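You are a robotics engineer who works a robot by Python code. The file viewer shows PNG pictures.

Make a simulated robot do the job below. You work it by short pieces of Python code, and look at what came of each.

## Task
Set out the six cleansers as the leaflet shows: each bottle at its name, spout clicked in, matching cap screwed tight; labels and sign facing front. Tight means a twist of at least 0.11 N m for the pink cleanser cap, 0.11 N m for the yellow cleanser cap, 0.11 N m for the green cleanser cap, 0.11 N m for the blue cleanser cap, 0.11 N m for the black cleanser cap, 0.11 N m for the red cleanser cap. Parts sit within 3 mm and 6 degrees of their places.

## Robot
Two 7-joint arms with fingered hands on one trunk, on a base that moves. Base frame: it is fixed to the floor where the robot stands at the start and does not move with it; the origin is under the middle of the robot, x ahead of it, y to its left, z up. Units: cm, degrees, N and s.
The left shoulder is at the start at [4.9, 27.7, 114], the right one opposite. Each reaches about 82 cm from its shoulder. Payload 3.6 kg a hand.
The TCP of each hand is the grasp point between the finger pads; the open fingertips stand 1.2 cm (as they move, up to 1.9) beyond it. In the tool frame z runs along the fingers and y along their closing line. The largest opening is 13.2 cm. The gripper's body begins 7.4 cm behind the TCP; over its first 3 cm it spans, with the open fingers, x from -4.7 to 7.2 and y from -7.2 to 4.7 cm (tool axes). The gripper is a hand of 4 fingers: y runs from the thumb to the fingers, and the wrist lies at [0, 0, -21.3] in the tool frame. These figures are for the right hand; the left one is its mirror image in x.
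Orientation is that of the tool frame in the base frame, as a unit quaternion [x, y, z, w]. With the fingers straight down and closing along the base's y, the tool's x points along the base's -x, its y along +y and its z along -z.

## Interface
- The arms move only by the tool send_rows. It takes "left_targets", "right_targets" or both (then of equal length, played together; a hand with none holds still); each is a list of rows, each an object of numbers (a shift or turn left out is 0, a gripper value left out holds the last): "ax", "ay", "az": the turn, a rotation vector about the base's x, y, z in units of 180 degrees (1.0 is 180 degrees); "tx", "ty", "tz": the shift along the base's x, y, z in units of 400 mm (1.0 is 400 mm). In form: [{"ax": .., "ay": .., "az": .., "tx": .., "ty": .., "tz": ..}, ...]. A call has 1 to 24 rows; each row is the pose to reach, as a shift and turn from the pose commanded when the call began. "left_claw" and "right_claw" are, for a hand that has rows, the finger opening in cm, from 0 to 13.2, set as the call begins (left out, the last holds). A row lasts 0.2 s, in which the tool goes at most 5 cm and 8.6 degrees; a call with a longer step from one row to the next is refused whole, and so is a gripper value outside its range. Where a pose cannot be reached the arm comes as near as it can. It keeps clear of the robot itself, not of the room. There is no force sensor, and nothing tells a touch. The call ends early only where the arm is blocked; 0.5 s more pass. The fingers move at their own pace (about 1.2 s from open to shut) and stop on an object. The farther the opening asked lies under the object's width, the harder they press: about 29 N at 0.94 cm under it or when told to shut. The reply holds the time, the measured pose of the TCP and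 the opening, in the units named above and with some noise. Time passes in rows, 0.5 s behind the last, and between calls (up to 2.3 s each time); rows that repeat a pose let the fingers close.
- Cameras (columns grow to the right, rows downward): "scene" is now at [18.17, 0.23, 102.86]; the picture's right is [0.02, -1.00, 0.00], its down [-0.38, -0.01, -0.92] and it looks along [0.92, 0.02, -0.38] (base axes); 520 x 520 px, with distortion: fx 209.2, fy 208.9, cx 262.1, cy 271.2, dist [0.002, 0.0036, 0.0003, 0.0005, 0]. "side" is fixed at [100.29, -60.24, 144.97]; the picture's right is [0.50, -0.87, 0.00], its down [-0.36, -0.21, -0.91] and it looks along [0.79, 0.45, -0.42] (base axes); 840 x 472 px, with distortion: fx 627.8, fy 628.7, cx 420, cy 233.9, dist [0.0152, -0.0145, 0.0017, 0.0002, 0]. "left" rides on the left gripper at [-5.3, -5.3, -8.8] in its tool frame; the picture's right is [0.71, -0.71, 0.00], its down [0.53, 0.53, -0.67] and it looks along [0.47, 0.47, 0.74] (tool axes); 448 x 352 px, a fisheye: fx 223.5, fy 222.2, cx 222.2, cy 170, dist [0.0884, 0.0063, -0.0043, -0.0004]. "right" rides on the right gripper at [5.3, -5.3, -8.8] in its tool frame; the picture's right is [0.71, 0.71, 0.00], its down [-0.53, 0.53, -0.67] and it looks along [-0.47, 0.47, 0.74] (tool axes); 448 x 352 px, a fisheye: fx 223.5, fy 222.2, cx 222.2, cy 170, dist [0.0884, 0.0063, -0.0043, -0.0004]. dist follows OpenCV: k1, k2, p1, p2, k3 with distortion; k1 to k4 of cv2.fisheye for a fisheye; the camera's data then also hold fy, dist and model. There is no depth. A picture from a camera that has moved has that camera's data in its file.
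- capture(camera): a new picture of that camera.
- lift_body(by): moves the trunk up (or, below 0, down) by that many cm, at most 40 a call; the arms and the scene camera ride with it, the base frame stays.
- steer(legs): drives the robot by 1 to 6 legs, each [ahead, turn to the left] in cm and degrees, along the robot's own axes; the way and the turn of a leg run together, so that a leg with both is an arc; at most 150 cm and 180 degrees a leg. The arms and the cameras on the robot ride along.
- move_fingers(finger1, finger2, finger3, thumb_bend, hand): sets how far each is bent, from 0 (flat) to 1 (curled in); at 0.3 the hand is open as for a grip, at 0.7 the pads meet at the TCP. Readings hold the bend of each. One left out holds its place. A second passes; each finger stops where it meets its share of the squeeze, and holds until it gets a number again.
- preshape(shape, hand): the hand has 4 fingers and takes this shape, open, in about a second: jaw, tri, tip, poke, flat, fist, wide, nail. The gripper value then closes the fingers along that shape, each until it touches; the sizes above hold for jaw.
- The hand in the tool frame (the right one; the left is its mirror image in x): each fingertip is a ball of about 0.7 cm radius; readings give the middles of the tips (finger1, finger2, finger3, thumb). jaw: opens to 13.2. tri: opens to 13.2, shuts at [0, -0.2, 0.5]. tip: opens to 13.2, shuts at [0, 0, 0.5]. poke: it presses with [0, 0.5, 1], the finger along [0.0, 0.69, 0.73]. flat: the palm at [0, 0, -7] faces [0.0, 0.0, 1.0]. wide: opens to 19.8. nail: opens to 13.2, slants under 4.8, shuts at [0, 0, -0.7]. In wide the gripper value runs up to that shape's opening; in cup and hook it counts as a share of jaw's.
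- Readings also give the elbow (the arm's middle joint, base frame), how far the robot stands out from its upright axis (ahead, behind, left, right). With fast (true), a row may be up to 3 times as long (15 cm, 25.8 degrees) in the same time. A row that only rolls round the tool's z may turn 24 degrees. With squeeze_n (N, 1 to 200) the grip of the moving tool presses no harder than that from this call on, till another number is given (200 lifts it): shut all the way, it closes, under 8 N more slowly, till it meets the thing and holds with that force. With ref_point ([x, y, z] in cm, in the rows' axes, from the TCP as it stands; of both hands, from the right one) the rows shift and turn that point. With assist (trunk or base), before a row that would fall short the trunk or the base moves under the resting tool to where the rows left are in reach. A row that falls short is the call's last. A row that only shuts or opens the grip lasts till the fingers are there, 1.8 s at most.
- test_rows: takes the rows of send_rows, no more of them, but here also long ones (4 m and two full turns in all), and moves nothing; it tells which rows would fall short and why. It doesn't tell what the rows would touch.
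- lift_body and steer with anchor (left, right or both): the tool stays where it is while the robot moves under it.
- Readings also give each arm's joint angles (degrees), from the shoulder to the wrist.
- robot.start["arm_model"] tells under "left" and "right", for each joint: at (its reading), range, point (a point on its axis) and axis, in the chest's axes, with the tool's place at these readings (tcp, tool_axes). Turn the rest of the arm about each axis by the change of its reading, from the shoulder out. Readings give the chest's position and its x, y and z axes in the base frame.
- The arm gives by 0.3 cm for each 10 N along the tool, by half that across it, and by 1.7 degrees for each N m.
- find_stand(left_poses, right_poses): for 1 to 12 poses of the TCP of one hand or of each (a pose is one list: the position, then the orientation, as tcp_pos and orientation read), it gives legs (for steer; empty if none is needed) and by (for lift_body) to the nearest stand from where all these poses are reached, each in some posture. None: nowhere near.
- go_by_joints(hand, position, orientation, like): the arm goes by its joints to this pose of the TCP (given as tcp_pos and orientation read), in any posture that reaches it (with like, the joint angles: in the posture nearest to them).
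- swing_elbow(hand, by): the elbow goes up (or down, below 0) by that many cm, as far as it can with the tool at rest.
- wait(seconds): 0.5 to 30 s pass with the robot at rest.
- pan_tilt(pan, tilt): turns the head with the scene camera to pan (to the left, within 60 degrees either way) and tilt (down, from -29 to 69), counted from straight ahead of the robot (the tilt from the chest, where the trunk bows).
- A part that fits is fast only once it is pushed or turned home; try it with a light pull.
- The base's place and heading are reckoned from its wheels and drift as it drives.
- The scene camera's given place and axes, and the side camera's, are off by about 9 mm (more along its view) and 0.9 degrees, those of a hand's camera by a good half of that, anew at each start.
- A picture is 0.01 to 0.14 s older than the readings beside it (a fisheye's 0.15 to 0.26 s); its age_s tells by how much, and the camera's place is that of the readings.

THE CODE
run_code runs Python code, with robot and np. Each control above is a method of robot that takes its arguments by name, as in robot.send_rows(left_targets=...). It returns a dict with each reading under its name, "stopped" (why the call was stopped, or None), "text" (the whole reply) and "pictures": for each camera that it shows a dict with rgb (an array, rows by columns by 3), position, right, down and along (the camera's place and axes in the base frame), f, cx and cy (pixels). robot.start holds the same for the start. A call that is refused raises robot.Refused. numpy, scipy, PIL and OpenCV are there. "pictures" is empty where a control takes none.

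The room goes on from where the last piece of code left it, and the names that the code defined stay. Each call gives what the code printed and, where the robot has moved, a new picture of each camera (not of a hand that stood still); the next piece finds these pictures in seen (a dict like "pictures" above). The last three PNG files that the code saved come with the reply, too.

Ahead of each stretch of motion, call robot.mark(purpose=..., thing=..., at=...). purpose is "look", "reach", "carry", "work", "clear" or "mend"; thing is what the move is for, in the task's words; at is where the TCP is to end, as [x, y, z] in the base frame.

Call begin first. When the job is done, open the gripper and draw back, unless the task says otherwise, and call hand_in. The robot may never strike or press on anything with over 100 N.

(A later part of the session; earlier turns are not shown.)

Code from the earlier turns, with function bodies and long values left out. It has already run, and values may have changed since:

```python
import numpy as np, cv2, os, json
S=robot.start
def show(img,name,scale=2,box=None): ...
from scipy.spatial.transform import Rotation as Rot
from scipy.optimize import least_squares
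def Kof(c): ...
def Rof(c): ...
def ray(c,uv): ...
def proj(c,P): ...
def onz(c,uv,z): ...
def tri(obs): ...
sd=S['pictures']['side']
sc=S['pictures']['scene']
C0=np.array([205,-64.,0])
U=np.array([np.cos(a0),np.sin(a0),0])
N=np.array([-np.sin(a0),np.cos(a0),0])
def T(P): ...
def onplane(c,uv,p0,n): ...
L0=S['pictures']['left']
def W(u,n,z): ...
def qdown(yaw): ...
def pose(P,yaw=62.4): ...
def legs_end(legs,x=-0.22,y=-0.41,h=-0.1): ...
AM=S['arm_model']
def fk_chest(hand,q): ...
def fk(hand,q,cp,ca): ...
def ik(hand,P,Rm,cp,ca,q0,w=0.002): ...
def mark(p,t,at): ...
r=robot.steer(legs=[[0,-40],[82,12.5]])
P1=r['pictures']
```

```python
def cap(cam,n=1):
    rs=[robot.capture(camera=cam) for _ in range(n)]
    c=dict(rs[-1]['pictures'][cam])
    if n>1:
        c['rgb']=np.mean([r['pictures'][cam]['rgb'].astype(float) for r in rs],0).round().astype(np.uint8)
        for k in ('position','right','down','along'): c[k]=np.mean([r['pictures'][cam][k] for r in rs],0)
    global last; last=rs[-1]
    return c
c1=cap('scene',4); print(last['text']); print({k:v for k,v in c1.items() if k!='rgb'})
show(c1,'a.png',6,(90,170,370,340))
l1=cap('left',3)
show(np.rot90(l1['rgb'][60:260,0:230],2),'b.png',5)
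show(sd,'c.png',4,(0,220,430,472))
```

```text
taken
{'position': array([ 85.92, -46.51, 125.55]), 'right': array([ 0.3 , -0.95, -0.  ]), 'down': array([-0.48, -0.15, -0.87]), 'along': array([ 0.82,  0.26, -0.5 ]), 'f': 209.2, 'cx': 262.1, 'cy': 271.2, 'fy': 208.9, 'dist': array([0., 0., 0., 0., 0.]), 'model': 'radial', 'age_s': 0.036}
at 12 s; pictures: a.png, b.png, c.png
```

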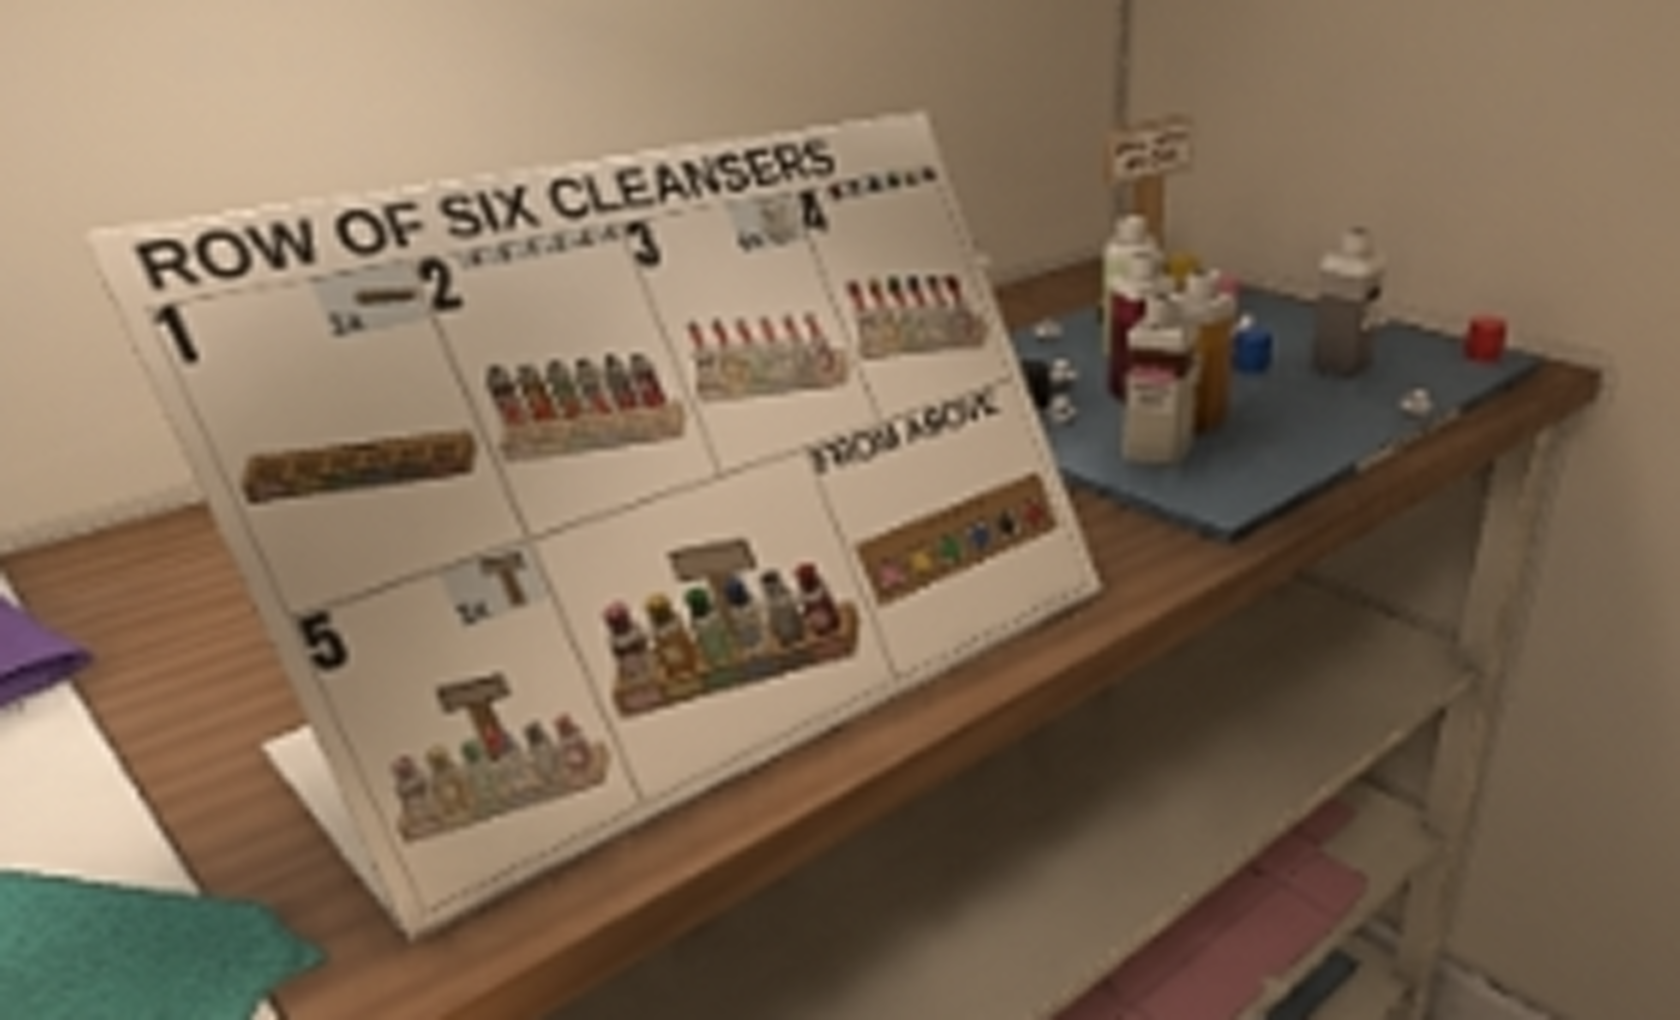

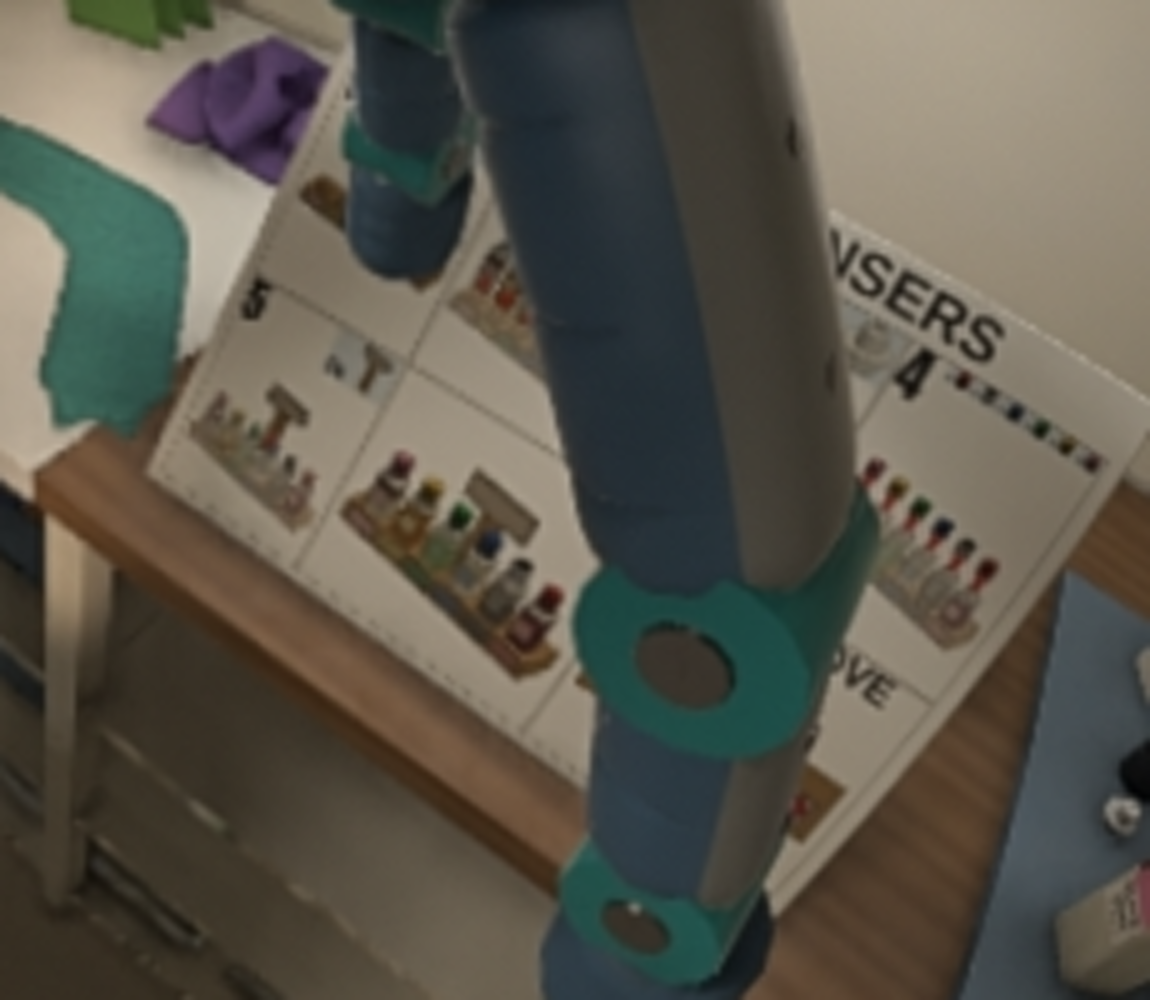

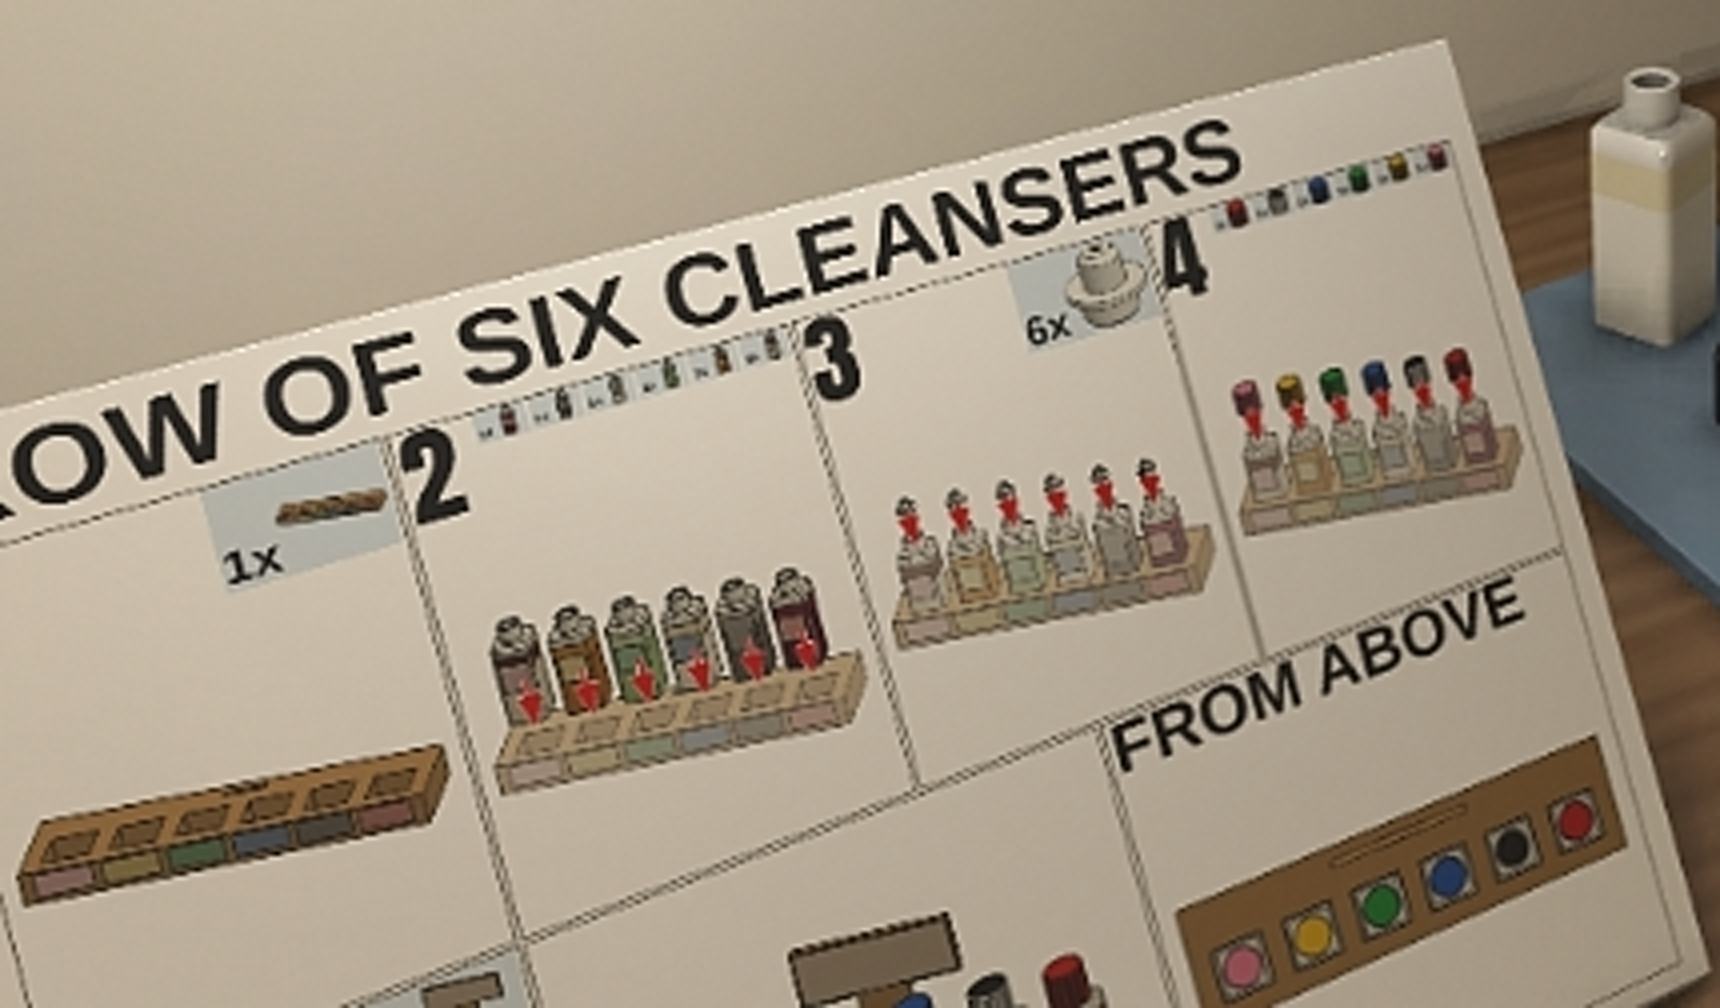

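```python
def px(a,scale,box): return (np.array(a,float)+0.5)/scale-0.5+np.array(box[:2])
b1=(90,170); b0=(180,120)
for n,a,b,c in [('corner',(1503,652),(816,423),(1598,370)),('red',(1373,608),(763,405),(1486,338)),('leafTR',(722,461),(592,218),(925,112)),('leafBR',(855,928),(693,456),(1101,590)),('leafTL',None,(420,184),(88,232)),('leafBL',None,(568,503),(413,938)),('foot',None,(388,487),(263,746))]:
    o=[(sc,px(b,5,b0)),(c1,px(c,6,b1))]
    if a: o.append((sd,px(a,2,(0,0))))
    P,e=tri(o); print(n,T(P),e)
for a in [(330,340),(400,390),(519,470)]: print(T(onz(c1,a,0)))
for a in [(147,352),(250,288),(355,232),(88,263),(255,217)]: print(T(onz(c1,a,87)))
for a in [(316,440),(316,478),(400,430),(435,480),(440,420)]: print('rack',[T(onz(sc,px(a,5,b0),z)) for z in (87,90,91)])
show(sc,'a.png',14,(235,190,285,225))
```

```text
corner [-0.83  0.64 87.36] [0.8, 2.9, 5.9]
red [-8.71  7.99 90.44] [0.6, 2.7, 6.0]
leafTR [-63.6   18.66 113.83] [0.8, 2.9, 10.9]
leafBR [-63.01   4.28  87.68] [0.2, 3.2, 9.9]
leafTL [-105.17   19.44  114.06] [0.4, 0.8]
leafBL [-105.24    4.45   88.2 ] [0.8, 1.6]
foot [-105.32   22.94   88.31] [0.6, 1.0]
[1.9  3.56 0.  ]
[ -2.7  -45.64   0.  ]
[ -4.57 -93.21   0.  ]
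[-109.88    0.23   87.  ]
[-77.22   2.73  87.  ]
[-0.98  2.5  87.  ]
[-111.04   60.54   87.  ]
[-19.41  62.39  87.  ]
rack [array([-62.93,  59.54,  87.  ]), array([-87.97,  42.67,  90.  ]), array([-96.32,  37.05,  91.  ])]
rack [array([-96.71,  36.96,  87.  ]), array([-115.37,   24.36,   90.  ]), array([-121.59,   20.16,   91.  ])]
rack [array([-43.61,  56.38,  87.  ]), array([-72.31,  40.11,  90.  ]), array([-81.87,  34.68,  91.  ])]
rack [array([-91.79,  24.7 ,  87.  ]), array([-111.38,   14.42,   90.  ]), array([-117.9,   11. ,   91. ])]
rack [array([-24.07,  59.35,  87.  ]), array([-56.46,  42.52,  90.  ]), array([-67.26,  36.91,  91.  ])]
at 12 s; pictures: a.png
```

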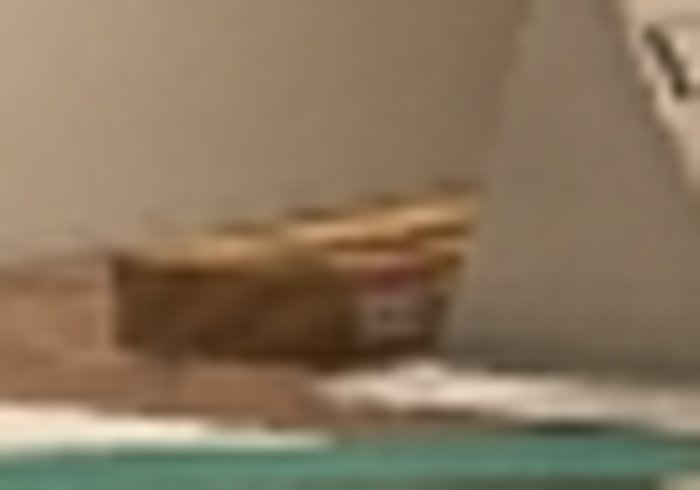

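```python
show(sd,'a.png',5,(385,160,725,440))
zm=88.4
raw={'pinkB':((979,602),99),'yelB':((1035,563),99),'redB':((991,524),99),'grnB':((1002,466),99),'bluB':((826,483),99),'blkB':((1224,505),99),
'blkC':((876,616),91),'bluC':((1116,585),91),'grnC':((1051,532),91),'pinkC':((1117,498),91),'yelC':((1090,462),91),'redC':((1375,594),91),
's1':((895,668),89),'s2':((916,612),89),'s3':((925,546),89),'s4':((1124,563),89),'s5':((1266,561),89),'s6':((1264,699),89),'sign':((1040,520),88)}
parts={k:T(onz(sd,px(a,2,(0,0)),z)) for k,(a,z) in raw.items()}
for k,v in parts.items(): print(k,v)
for n,a,c in [('pinkB',(979,602),(1158,293)),('blkB',(1224,505),(1357,233)),('grnB',(1002,466),(1130,220)),('signTR',(1091,342),(1190,120))]:
    P,e=tri([(c1,px(c,6,b1)),(sd,px(a,2,(0,0)))]); print(n,T(P),e)
# max reach
rg=np.array(AM['right']['range'],float)
best=0
for q4 in range(2,40,4):
    q=np.array(AM['right']['at']); q[3]=q4; p,R,pts=fk_chest('right',q); print(q4,np.linalg.norm(pts[5]-pts[1]).round(1),end='; ')
```

```text
pinkB [-44.82  14.34  99.  ]
yelB [-37.75  16.55  99.  ]
redB [-36.52  23.3   99.  ]
grnB [-28.75  31.44  99.  ]
bluB [-43.58  36.8   99.  ]
blkB [-18.28  15.7   99.  ]
blkC [-44.63  27.48  91.  ]
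bluC [-24.57  20.64  91.  ]
grnC [-22.77  30.99  91.  ]
pinkC [-12.61  32.94  91.  ]
yelC [-8.99 40.65 91.  ]
redC [-7.25  7.89 91.  ]
s1 [-45.89  22.91  89.  ]
s2 [-39.55  28.88  89.  ]
s3 [-31.94  38.02  89.  ]
s4 [-18.54  25.62  89.  ]
s5 [-7.32 18.93 89.  ]
s6 [-24.62   4.46  89.  ]
sign [-18.    37.75  88.  ]
pinkB [-45.9   14.92 100.13] [3.5, 10.5]
blkB [-18.89  16.47  99.66] [2.3, 7.2]
grnB [-29.42  32.31  99.73] [2.6, 7.5]
signTR [-10.95  41.37 104.97] [2.0, 5.8]
2 60.1; 6 60.2; 10 60.3; 14 60.3; 18 60.2; 22 60.0; 26 59.8; 30 59.5; 34 59.1; 38 58.6;
at 12 s; pictures: a.png
```

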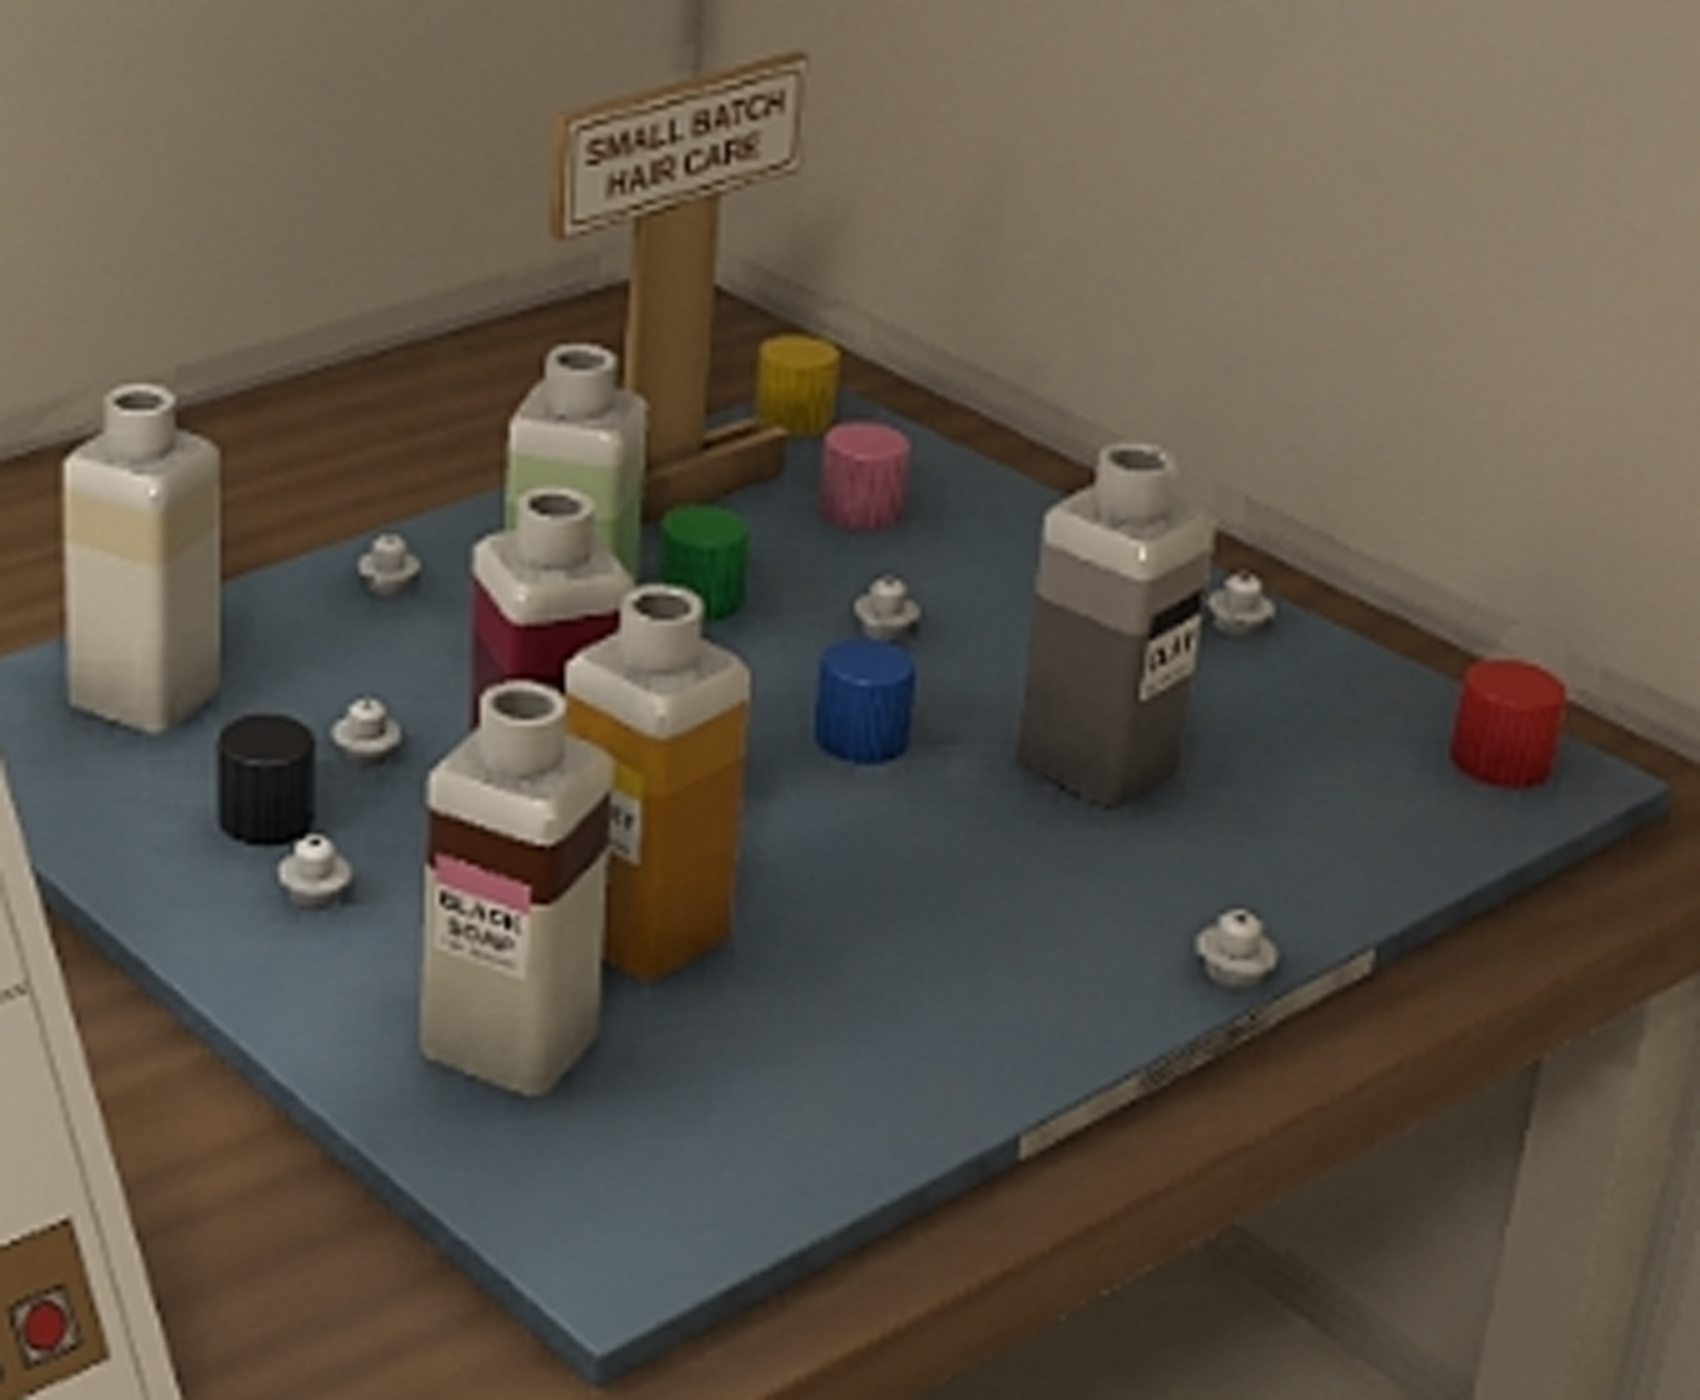

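```python
def rodr(a,t):
    K=np.array([[0,-a[2],a[1]],[a[2],0,-a[0]],[-a[1],a[0],0]]); return np.eye(3)+np.sin(t)*K+(1-np.cos(t))*K@K
MOD={h:dict(p=np.array(AM[h]['point']),a=np.array(AM[h]['axis'])/np.linalg.norm(AM[h]['axis'],axis=1,keepdims=True),at=np.array(AM[h]['at']),rg=np.array(AM[h]['range']),tcp=np.array(AM[h]['tcp']),R=np.array(AM[h]['tool_axes']).T) for h in AM}
def fkj(hand,q,cp,A):
    m=MOD[hand]; dq=np.radians(q-m['at']); R=A.copy(); t=np.array(cp,float); pts=[];ax=[]
    for i in range(7):
        p=m['p'][i]; pts.append(R@p+t); ax.append(R@m['a'][i])
        Ri=rodr(m['a'][i],dq[i]); t=R@(p-Ri@p)+t; R=R@Ri
    P=R@m['tcp']+t; pts=np.array(pts); ax=np.array(ax)
    J=np.r_[np.cross(ax,P-pts).T,ax.T*30]
    return P,R@m['R'],pts,J
def ik2(hand,P,Rm,cp,A,q0,qn=None,it=60,mg=3):
    m=MOD[hand]; q=np.array(q0,float); lo=m['rg'][:,0]+mg; hi=m['rg'][:,1]-mg; lo[3]=14
    for k in range(it):
        p,R,pts,J=fkj(hand,q,cp,A)
        e=np.r_[P-p,Rot.from_matrix(Rm@R.T).as_rotvec()*30]
        free=np.ones(7,bool)
        for _ in range(3):
            Jf=J*free; Ji=Jf.T@np.linalg.inv(Jf@Jf.T+1.0*np.eye(6)); d=Ji@e
            if qn is not None and k<it-15: d+=0.2*(np.eye(7)-Ji@Jf)@(np.radians(qn-q)*free)
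            d=np.degrees(d); bad=((q<=lo)&(d<0))|((q>=hi)&(d>0))
            if not bad.any(): break
            free&=~bad
        d*=min(1,15/max(1e-6,np.abs(d).max())); q=np.clip(q+d,lo,hi)
        if qn is None and np.linalg.norm(e)<0.02: break
    return q,np.linalg.norm(e),pts
def Rz(d): return Rot.from_euler('z',d,degrees=True).as_matrix()
RD=Rot.from_quat([0,1,0,0]).as_matrix()
def segdist(a,b,c,d):
    s=np.linspace(0,1,25)[:,None]; X=a+(b-a)*s; v=d-c; t=np.clip((X-c)@v/(v@v),0,1)[:,None]; return np.linalg.norm(X-c-t*v,axis=1).min()
tg={k:np.r_[v[:2],98.8 if k.endswith('B') else 90.3] for k,v in parts.items()}; tg['sign']=np.array([-16,39.5,103])
tg['r1']=np.array([-94,30,98.7]); tg['r6']=np.array([-64,30,98.7]); tg['r3']=np.array([-82,30,98.7])
qn=np.array([103,62,-64,80,-62,100,0.])
for phi,uc in [(120,-72),(135,-68),(150,-62),(165,-56),(180,-48)]:
  for zc in (122,130):
    nc=-(25*abs(np.sin(np.radians(phi)))+22*abs(np.cos(np.radians(phi))))-1
    cp=np.array([uc,nc,zc]); A=Rz(phi); out=[]
    for k,P in tg.items():
        if k in('yelB','redB','bluC','s2','s4','blkC','grnB'): continue
        sh=A@[4.9,-27.7,0]+cp; yaw=np.degrees(np.arctan2(*(P-sh)[1::-1]))+180
        q,e,pts=ik2('right',P,Rz(yaw)@RD,cp,A,qn,qn)
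        s=k+(':ok' if e<0.3 else ':%.1f'%e)
        if k[0]=='r' and len(k)==2: s+='(cl %.1f)'%min(segdist(pts[3],pts[5],np.array([-105,19.4,114]),np.array([-63.4,19,114])),99)
        out.append(s)
    print(phi,uc,round(nc,1),zc,' '.join(out))
```

```text
120 -72 -33.7 122 pinkB:ok bluB:ok blkB:ok grnC:ok pinkC:2.1 yelC:8.9 redC:ok s1:ok s3:ok s5:ok s6:ok sign:4.1 r1:3.1(cl 6.9) r6:ok(cl 11.2) r3:ok(cl 8.1)
120 -72 -33.7 130 pinkB:ok bluB:ok blkB:ok grnC:ok pinkC:3.7 yelC:10.4 redC:ok s1:ok s3:ok s5:ok s6:ok sign:4.4 r1:4.0(cl 8.3) r6:ok(cl 11.7) r3:ok(cl 9.7)
135 -68 -34.2 122 pinkB:ok bluB:ok blkB:ok grnC:ok pinkC:ok yelC:6.2 redC:3.2 s1:ok s3:ok s5:2.7 s6:ok sign:1.4 r1:ok(cl 7.3) r6:ok(cl 12.0) r3:ok(cl 9.7)
135 -68 -34.2 130 pinkB:ok bluB:ok blkB:ok grnC:ok pinkC:1.1 yelC:7.7 redC:ok s1:ok s3:ok s5:ok s6:ok sign:1.7 r1:0.7(cl 8.8) r6:ok(cl 12.3) r3:ok(cl 11.4)
150 -62 -32.6 122 pinkB:3.1 bluB:ok blkB:ok grnC:ok pinkC:4.3 yelC:2.6 redC:10.1 s1:ok s3:ok s5:7.6 s6:ok sign:ok r1:ok(cl 9.6) r6:ok(cl 12.5) r3:ok(cl 12.1)
150 -62 -32.6 130 pinkB:0.5 bluB:ok blkB:1.6 grnC:ok pinkC:ok yelC:4.2 redC:ok s1:ok s3:ok s5:ok s6:ok sign:ok r1:ok(cl 11.2) r6:ok(cl 12.5) r3:ok(cl 12.4)
165 -56 -28.7 122 pinkB:7.7 bluB:ok blkB:ok grnC:3.8 pinkC:10.1 yelC:12.8 redC:ok s1:ok s3:ok s5:15.5 s6:ok sign:1.0 r1:ok(cl 12.3) r6:ok(cl 12.5) r3:ok(cl 12.4)
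165 -56 -28.7 130 pinkB:4.8 bluB:ok blkB:8.9 grnC:ok pinkC:ok yelC:18.2 redC:ok s1:ok s3:ok s5:ok s6:3.6 sign:5.2 r1:ok(cl 12.3) r6:ok(cl 12.5) r3:ok(cl 12.4)
180 -48 -23.0 122 pinkB:12.0 bluB:ok blkB:ok grnC:9.2 pinkC:16.1 yelC:18.7 redC:39.1 s1:3.5 s3:3.1 s5:ok s6:15.0 sign:8.1 r1:ok(cl 12.3) r6:ok(cl 12.5) r3:ok(cl 12.4)
180 -48 -23.0 130 pinkB:9.4 bluB:ok blkB:ok grnC:ok pinkC:ok yelC:ok redC:ok s1:ok s3:ok s5:ok s6:15.9 sign:ok r1:ok(cl 12.3) r6:ok(cl 12.5) r3:ok(cl 12.4)
at 12 s; pictures: none, as the robot has not moved
```

```python
def swivel_family(P,cp,A,hand='right'):
    # scan joint 3, solve the rest for position and vertical tool (yaw free)
    m=MOD[hand]; res=[]
    for q3 in range(-140,41,15):
        q=np.array([100,70,q3,80,-60,100,0.]); lo=m['rg'][:,0]+3; hi=m['rg'][:,1]-3; lo[3]=14
        idx=[0,1,3,4,5]
        for k in range(50):
            p,R,pts,J=fkj(hand,q,cp,A); ez=np.cross(R[:,2],[0,0,-1])
            e=np.r_[P-p,ez[:2]*30]; Jf=J[:5][:,idx]
            d=np.degrees(Jf.T@np.linalg.solve(Jf@Jf.T+0.5*np.eye(5),e)); d*=min(1,15/max(1e-6,np.abs(d).max()))
            q[idx]+=d; q=np.clip(q,lo,hi)
            if np.linalg.norm(e)<0.05: break
        res.append((q.copy(),np.linalg.norm(e),pts))
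    return res
for phi,uc,zc in [(150,-61,126),(160,-57,126),(160,-57,132)]:
    nc=-(25*abs(np.sin(np.radians(phi)))+22*abs(np.cos(np.radians(phi))))-1
    cp=np.array([uc,nc,zc]); A=Rz(phi); print('==',phi,uc,nc,zc,'sh',A@[4.9,-27.7,0]+cp)
    for k in ('pinkB','yelB','blkB','yelC','pinkC','redC','s1','s5','s6','sign','r1','r6'):
        f=swivel_family(tg[k],cp,A); ok=[x for x in f if x[1]<0.2]
        if ok: print(k,len(ok),ok[0][0][:6].round(),ok[0][2][3].round(),'|',ok[-1][0][:6].round(),ok[-1][2][3].round())
        else: b=min(f,key=lambda x:x[1]); print(k,'NO',round(b[1],1),b[0].round())
```

```text
== 150 -61 -32.55255888325765 126 sh [-51.39  -6.11 126.  ]
pinkB NO 2.8 [-25. 144. -50. 141.  20.  -3.   0.]
yelB 3 [  41.  144. -110.  138.  -90.   27.] [-29.   7. 146.] | [ -6. 142. -80. 139. -10.   3.] [-39.  13. 149.]
blkB 3 [ -13.  128. -110.  113.   56.   34.] [-36.  16. 143.] | [-52. 127. -80. 113.  72.  44.] [-39.  19. 140.]
yelC NO 14.5 [ -25.   71. -140.   14.   70.   78.    0.]
pinkC 8 [  16.   96. -140.   55.   46.   53.] [-33.  20. 127.] | [-57.  95. -35.  55.  -1.  45.] [-27.  16. 130.]
redC 4 [ -19.   97. -125.   92.  -98.  -53.] [-29.  17. 128.] | [-56.  99. -80.  93.  75.  45.] [-27.  15. 132.]
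s1 8 [  82.  120. -140.  123. -105.   35.] [-31.  17. 135.] | [-32. 122. -35. 122. -96.  17.] [-38.  19. 139.]
s5 5 [ -10.   99. -125.   77.   65.   50.] [-30.  18. 129.] | [-59. 100. -65.  77.  51.  42.] [-28.  16. 132.]
s6 6 [  16.  114. -140.  130.  -69.  -32.] [-32.  17. 136.] | [-58. 113. -65. 131. 115.  36.] [-33.  18. 136.]
sign 7 [ 120.  138. -140.   42.  -78.   80.] [-26.  13. 129.] | [-57. 112. -50.  49.  19.  63.] [-33.  19. 135.]
r1 10 [  96.   39. -140.   46.  -30.   60.] [-72.  16. 132.] | [  58.   27.   -5.   46. -153.  104.] [-70.  15. 115.]
r6 11 [ 107.   97. -140.  108.  -78.   51.] [-42.  22. 138.] | [   4.   60.   10.  107. -117.  110.] [-39.  19. 111.]
== 160 -57 -30.223741240431707 126 sh [-52.13  -2.52 126.  ]
pinkB NO 8.2 [-50. 144. -35. 141. 102.  10.   0.]
yelB NO 3.1 [-54. 144. -65. 141. 102.  37.   0.]
blkB 3 [ -16.  119. -125.  117.   76.   46.] [-38.  23. 139.] | [-49. 117. -95. 118. -99. -51.] [-39.  24. 138.]
yelC NO 0.8 [ -35.   69. -125.   14.   70.   76.    0.]
pinkC 5 [ -10.   97. -125.   68.   62.   53.] [-35.  25. 128.] | [-56.  98. -65.  68.  42.  44.] [-32.  23. 131.]
redC 4 [ -31.   84. -125.   95.  -85.  -65.] [-30.  22. 124.] | [157. 141.  40.  85. 103.  72.] [-32.  20. 121.]
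s1 8 [  72.  128. -140.  130. -117.   31.] [-32.  20. 137.] | [-52. 131. -35. 130. -30. -10.] [-48.  25. 140.]
s5 5 [ -25.   91. -125.   83.   83.   59.] [-32.  23. 126.] | [163. 135.  40.  73.  92.  65.] [-33.  22. 124.]
s6 5 [  -1.   97. -140.  133.  -66.  -58.] [-36.  25. 128.] | [-54. 101. -80. 134. -63. -47.] [-33.  23. 132.]
sign 3 [ -19.  113. -110.   65.   42.   61.] [-38.  24. 136.] | [-52. 113. -80.  65.  47.  62.] [-38.  25. 136.]
r1 10 [  99.   52. -140.   61.  -37.   54.] [-71.  20. 135.] | [  48.   36.   -5.   60. -145.  109.] [-68.  19. 113.]
r6 10 [ 109.  114. -140.  117.  -89.   58.] [-40.  25. 135.] | [-53. 106.  25. 113. -84.  59.] [-39.  25. 135.]
== 160 -57 -30.223741240431707 132 sh [-52.13  -2.52 132.  ]
pinkB NO 6.6 [-60. 140. -35. 141. -33. -30.   0.]
yelB 4 [  52.  139. -140.  139. -137.   19.] [-30.  16. 148.] | [-59. 132. -50. 140. 124.  31.] [-48.  25. 146.]
blkB 4 [ -12.  109. -125.  114.  -94.  -44.] [-37.  24. 141.] | [-56. 110. -80. 114.  88.  43.] [-36.  24. 141.]
yelC NO 7.3 [ -35.   62. -140.   14.   83.   70.    0.]
pinkC 7 [  -3.   84. -140.   59.   74.   56.] [-36.  25. 127.] | [-56.  86. -50.  59.  20.  38.] [-28.  21. 133.]
redC 5 [ -19.   72. -140.   87.  -74.  -69.] [-31.  21. 123.] | [-58.  81. -80.  88.  85.  44.] [-25.  18. 132.]
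s1 9 [  59.  108. -140.  123. -150.   17.] [-40.  26. 140.] | [-55. 106. -20. 122.  47. -21.] [-37.  25. 139.]
s5 7 [ -14.   79. -140.   75.  -86.  -62.] [-33.  23. 125.] | [163. 144.  40.  63.  97.  62.] [-33.  20. 125.]
s6 5 [   2.   84. -140.  125.  -58.  -61.] [-37.  25. 127.] | [-59.  90. -65. 126. -53. -39.] [-29.  21. 135.]
sign 5 [  -2.  106. -125.   62.   44.   57.] [-37.  25. 138.] | [-57. 106. -65.  62.  38.  54.] [-35.  24. 140.]
r1 10 [  91.   48. -140.   56.  -34.   50.] [-73.  20. 137.] | [  45.   33.   -5.   55. -148.  101.] [-68.  18. 117.]
r6 11 [  95.  103. -140.  113.  -89.   41.] [-45.  27. 142.] | [ -17.   66.   10.  112. -113.   92.] [-36.  23. 120.]
at 12 s; pictures: none, as the robot has not moved
```

```python
r1c=cap('right',3)
show(l1,'a.png',8,(240,0,380,110)); show(r1c,'b.png',8,(225,0,365,70))
show(c1,'c.png',4,(100,300,360,520))
print(T(l1['position']),T(r1c['position']))
```

```text
[-78.11 -29.27 136.75] [-96.07 -70.94 145.84]
at 12 s; pictures: a.png, b.png, c.png
```

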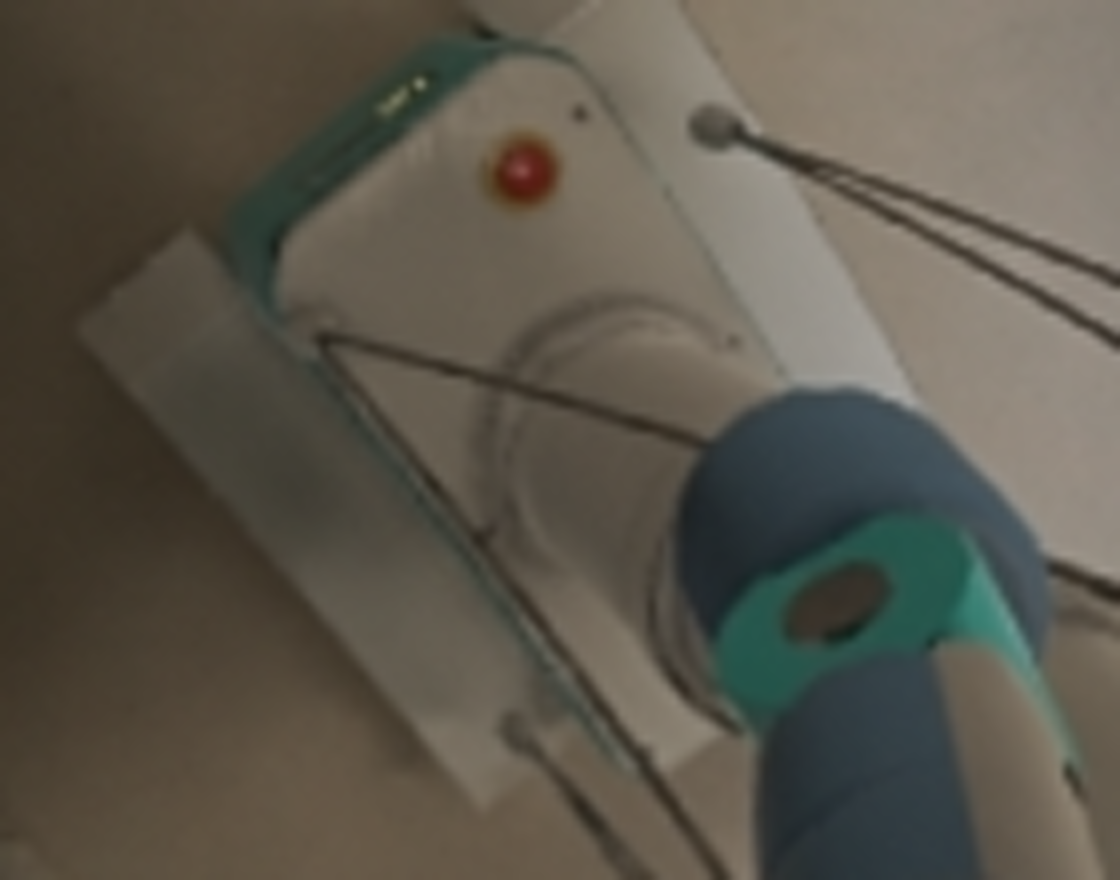

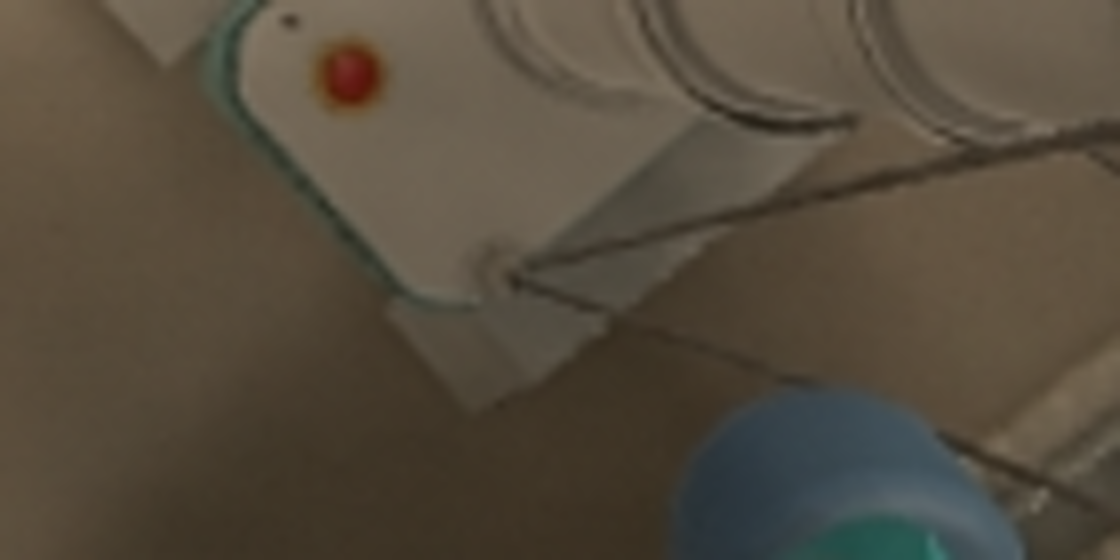

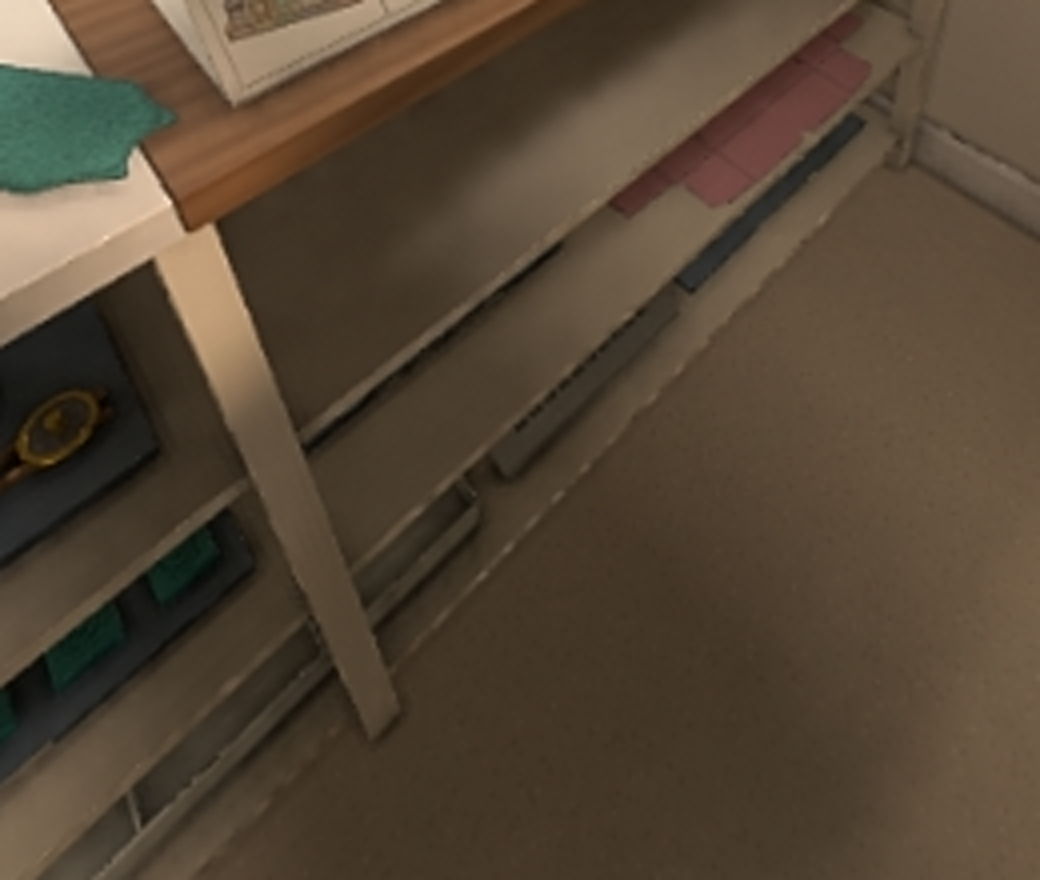

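```python
bx,by_,bh=69.83,-46.09,-27.3
def toRobot(P): return Rz(-bh)@(np.array(P)-[bx,by_,0])
bl=(240,0); br=(225,0)
for n,a,b in [('estop',(522,170),(350,76)),('hook',(320,343),(512,278)),('FLcorner',(76,322),(478,412)),('FLin',(190,230),(387,315))]:
    P,e=tri([(l1,px(a,8,bl)),(r1c,px(b,8,br))]); print(n,toRobot(P),e)
for z in (8,14): print(z,toRobot(onz(l1,px((76,322),8,bl),z)),toRobot(onz(l1,px((485,810),8,bl),z)))
for a in [(370,738),(400,712),(902,165)]: print('leg',T(onz(c1,px(a,4,(100,300)),0)))
for z in (2,5,8): print(z,[T(onz(c1,px(a,4,(100,300)),z)) for a in [(400,665),(620,435),(880,170)]])
print(T([bx,by_,0]))
```

```text
estop [17.97 -5.28 23.04] [1.4, 1.4]
hook [18.43 10.77 25.39] [1.5, 1.4]
FLcorner [25.27 21.56  8.53] [0.2, 0.2]
FLin [25.36 11.58  8.91] [1.3, 1.2]
8 [25.07 21.62  8.  ] [-24.77  22.25   8.  ]
14 [26.24 21.42 14.  ] [-21.28  22.02  14.  ]
leg [-112.23    4.94    0.  ]
leg [-108.88    4.48    0.  ]
leg [-1.5   5.72  0.  ]
2 [array([-106.96,    7.23,    2.  ]), array([-72.92,   7.45,   2.  ]), array([-7.24,  7.24,  2.  ])]
5 [array([-107.13,    6.09,    5.  ]), array([-73.91,   6.3 ,   5.  ]), array([-9.82,  6.1 ,  5.  ])]
8 [array([-107.29,    4.95,    8.  ]), array([-74.89,   5.16,   8.  ]), array([-12.4 ,   4.96,   8.  ])]
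[-128.09  -46.75    0.  ]
at 12 s; pictures: none, as the robot has not moved
```

```python
legs=[[28,0],[33,49.7]]
print(legs_end(legs,bx,by_,bh))
mark('reach','the table with the cleansers',W(-32,-16,137))
robot.pan_tilt(pan=3,tilt=40)
r=robot.steer(legs=legs); print(r['text'])
c2=cap('scene',4); l2=cap('left',4); r2=cap('right',4)
show(c2,'a.png',3); show(l2,'b.png',3); show(r2,'c.png',3)
```

```text
(array([-71.14, -33.02]), 50.0)
t: 18.2
left_tcp_pos: [161.56, -25.35, 128.02]
left_orientation: [-0.192, 0.981, 0.0, -0.001]
left_width: 13.17
left_shape: jaw
left_bend: [0.3, 0.3, 0.3, 0.3]
left_fingertips: [[-7.29, 0.05, 0.48], [-0.04, 7.27, 0.57], [7.26, 0.0, 0.51], [0.01, -7.37, 0.41]]
left_joint angles: [81.2, 56.7, -53.7, 100.8, -82.2, 106.3, -27.6]
left_elbow: [138.77, -9.71, 141.04]
right_tcp_pos: [170.17, -66.43, 137.01]
right_orientation: [-0.192, 0.981, 0.0, -0.001]
right_width: 13.18
right_shape: jaw
right_bend: [0.3, 0.3, 0.3, 0.3]
right_fingertips: [[7.14, 0.01, 0.51], [0.03, 7.2, 0.49], [-7.25, 0.02, 0.52], [0.0, -7.28, 0.53]]
right_joint angles: [103.3, 61.8, -64.5, 108.4, -62.1, 102.5, 163.7]
right_elbow: [170.48, -94.18, 150.7]
trunk travel left (down, up): [-63.8, 3.8]
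robot x, y, heading: [128.49, -63.07, 22.1]
stands out: [53.0, 25.9, 52.7, 50.9]
chest position: [128.56, -63.11, 135.94]
chest axes: [[0.9265, 0.3764, -0.001], [-0.3764, 0.9265, 0.0002], [0.001, 0.0001, 1.0]]
head pan, tilt: [3.0, 40.1]
at 18 s; pictures: scene, right, left, side, a.png, b.png, c.png
```

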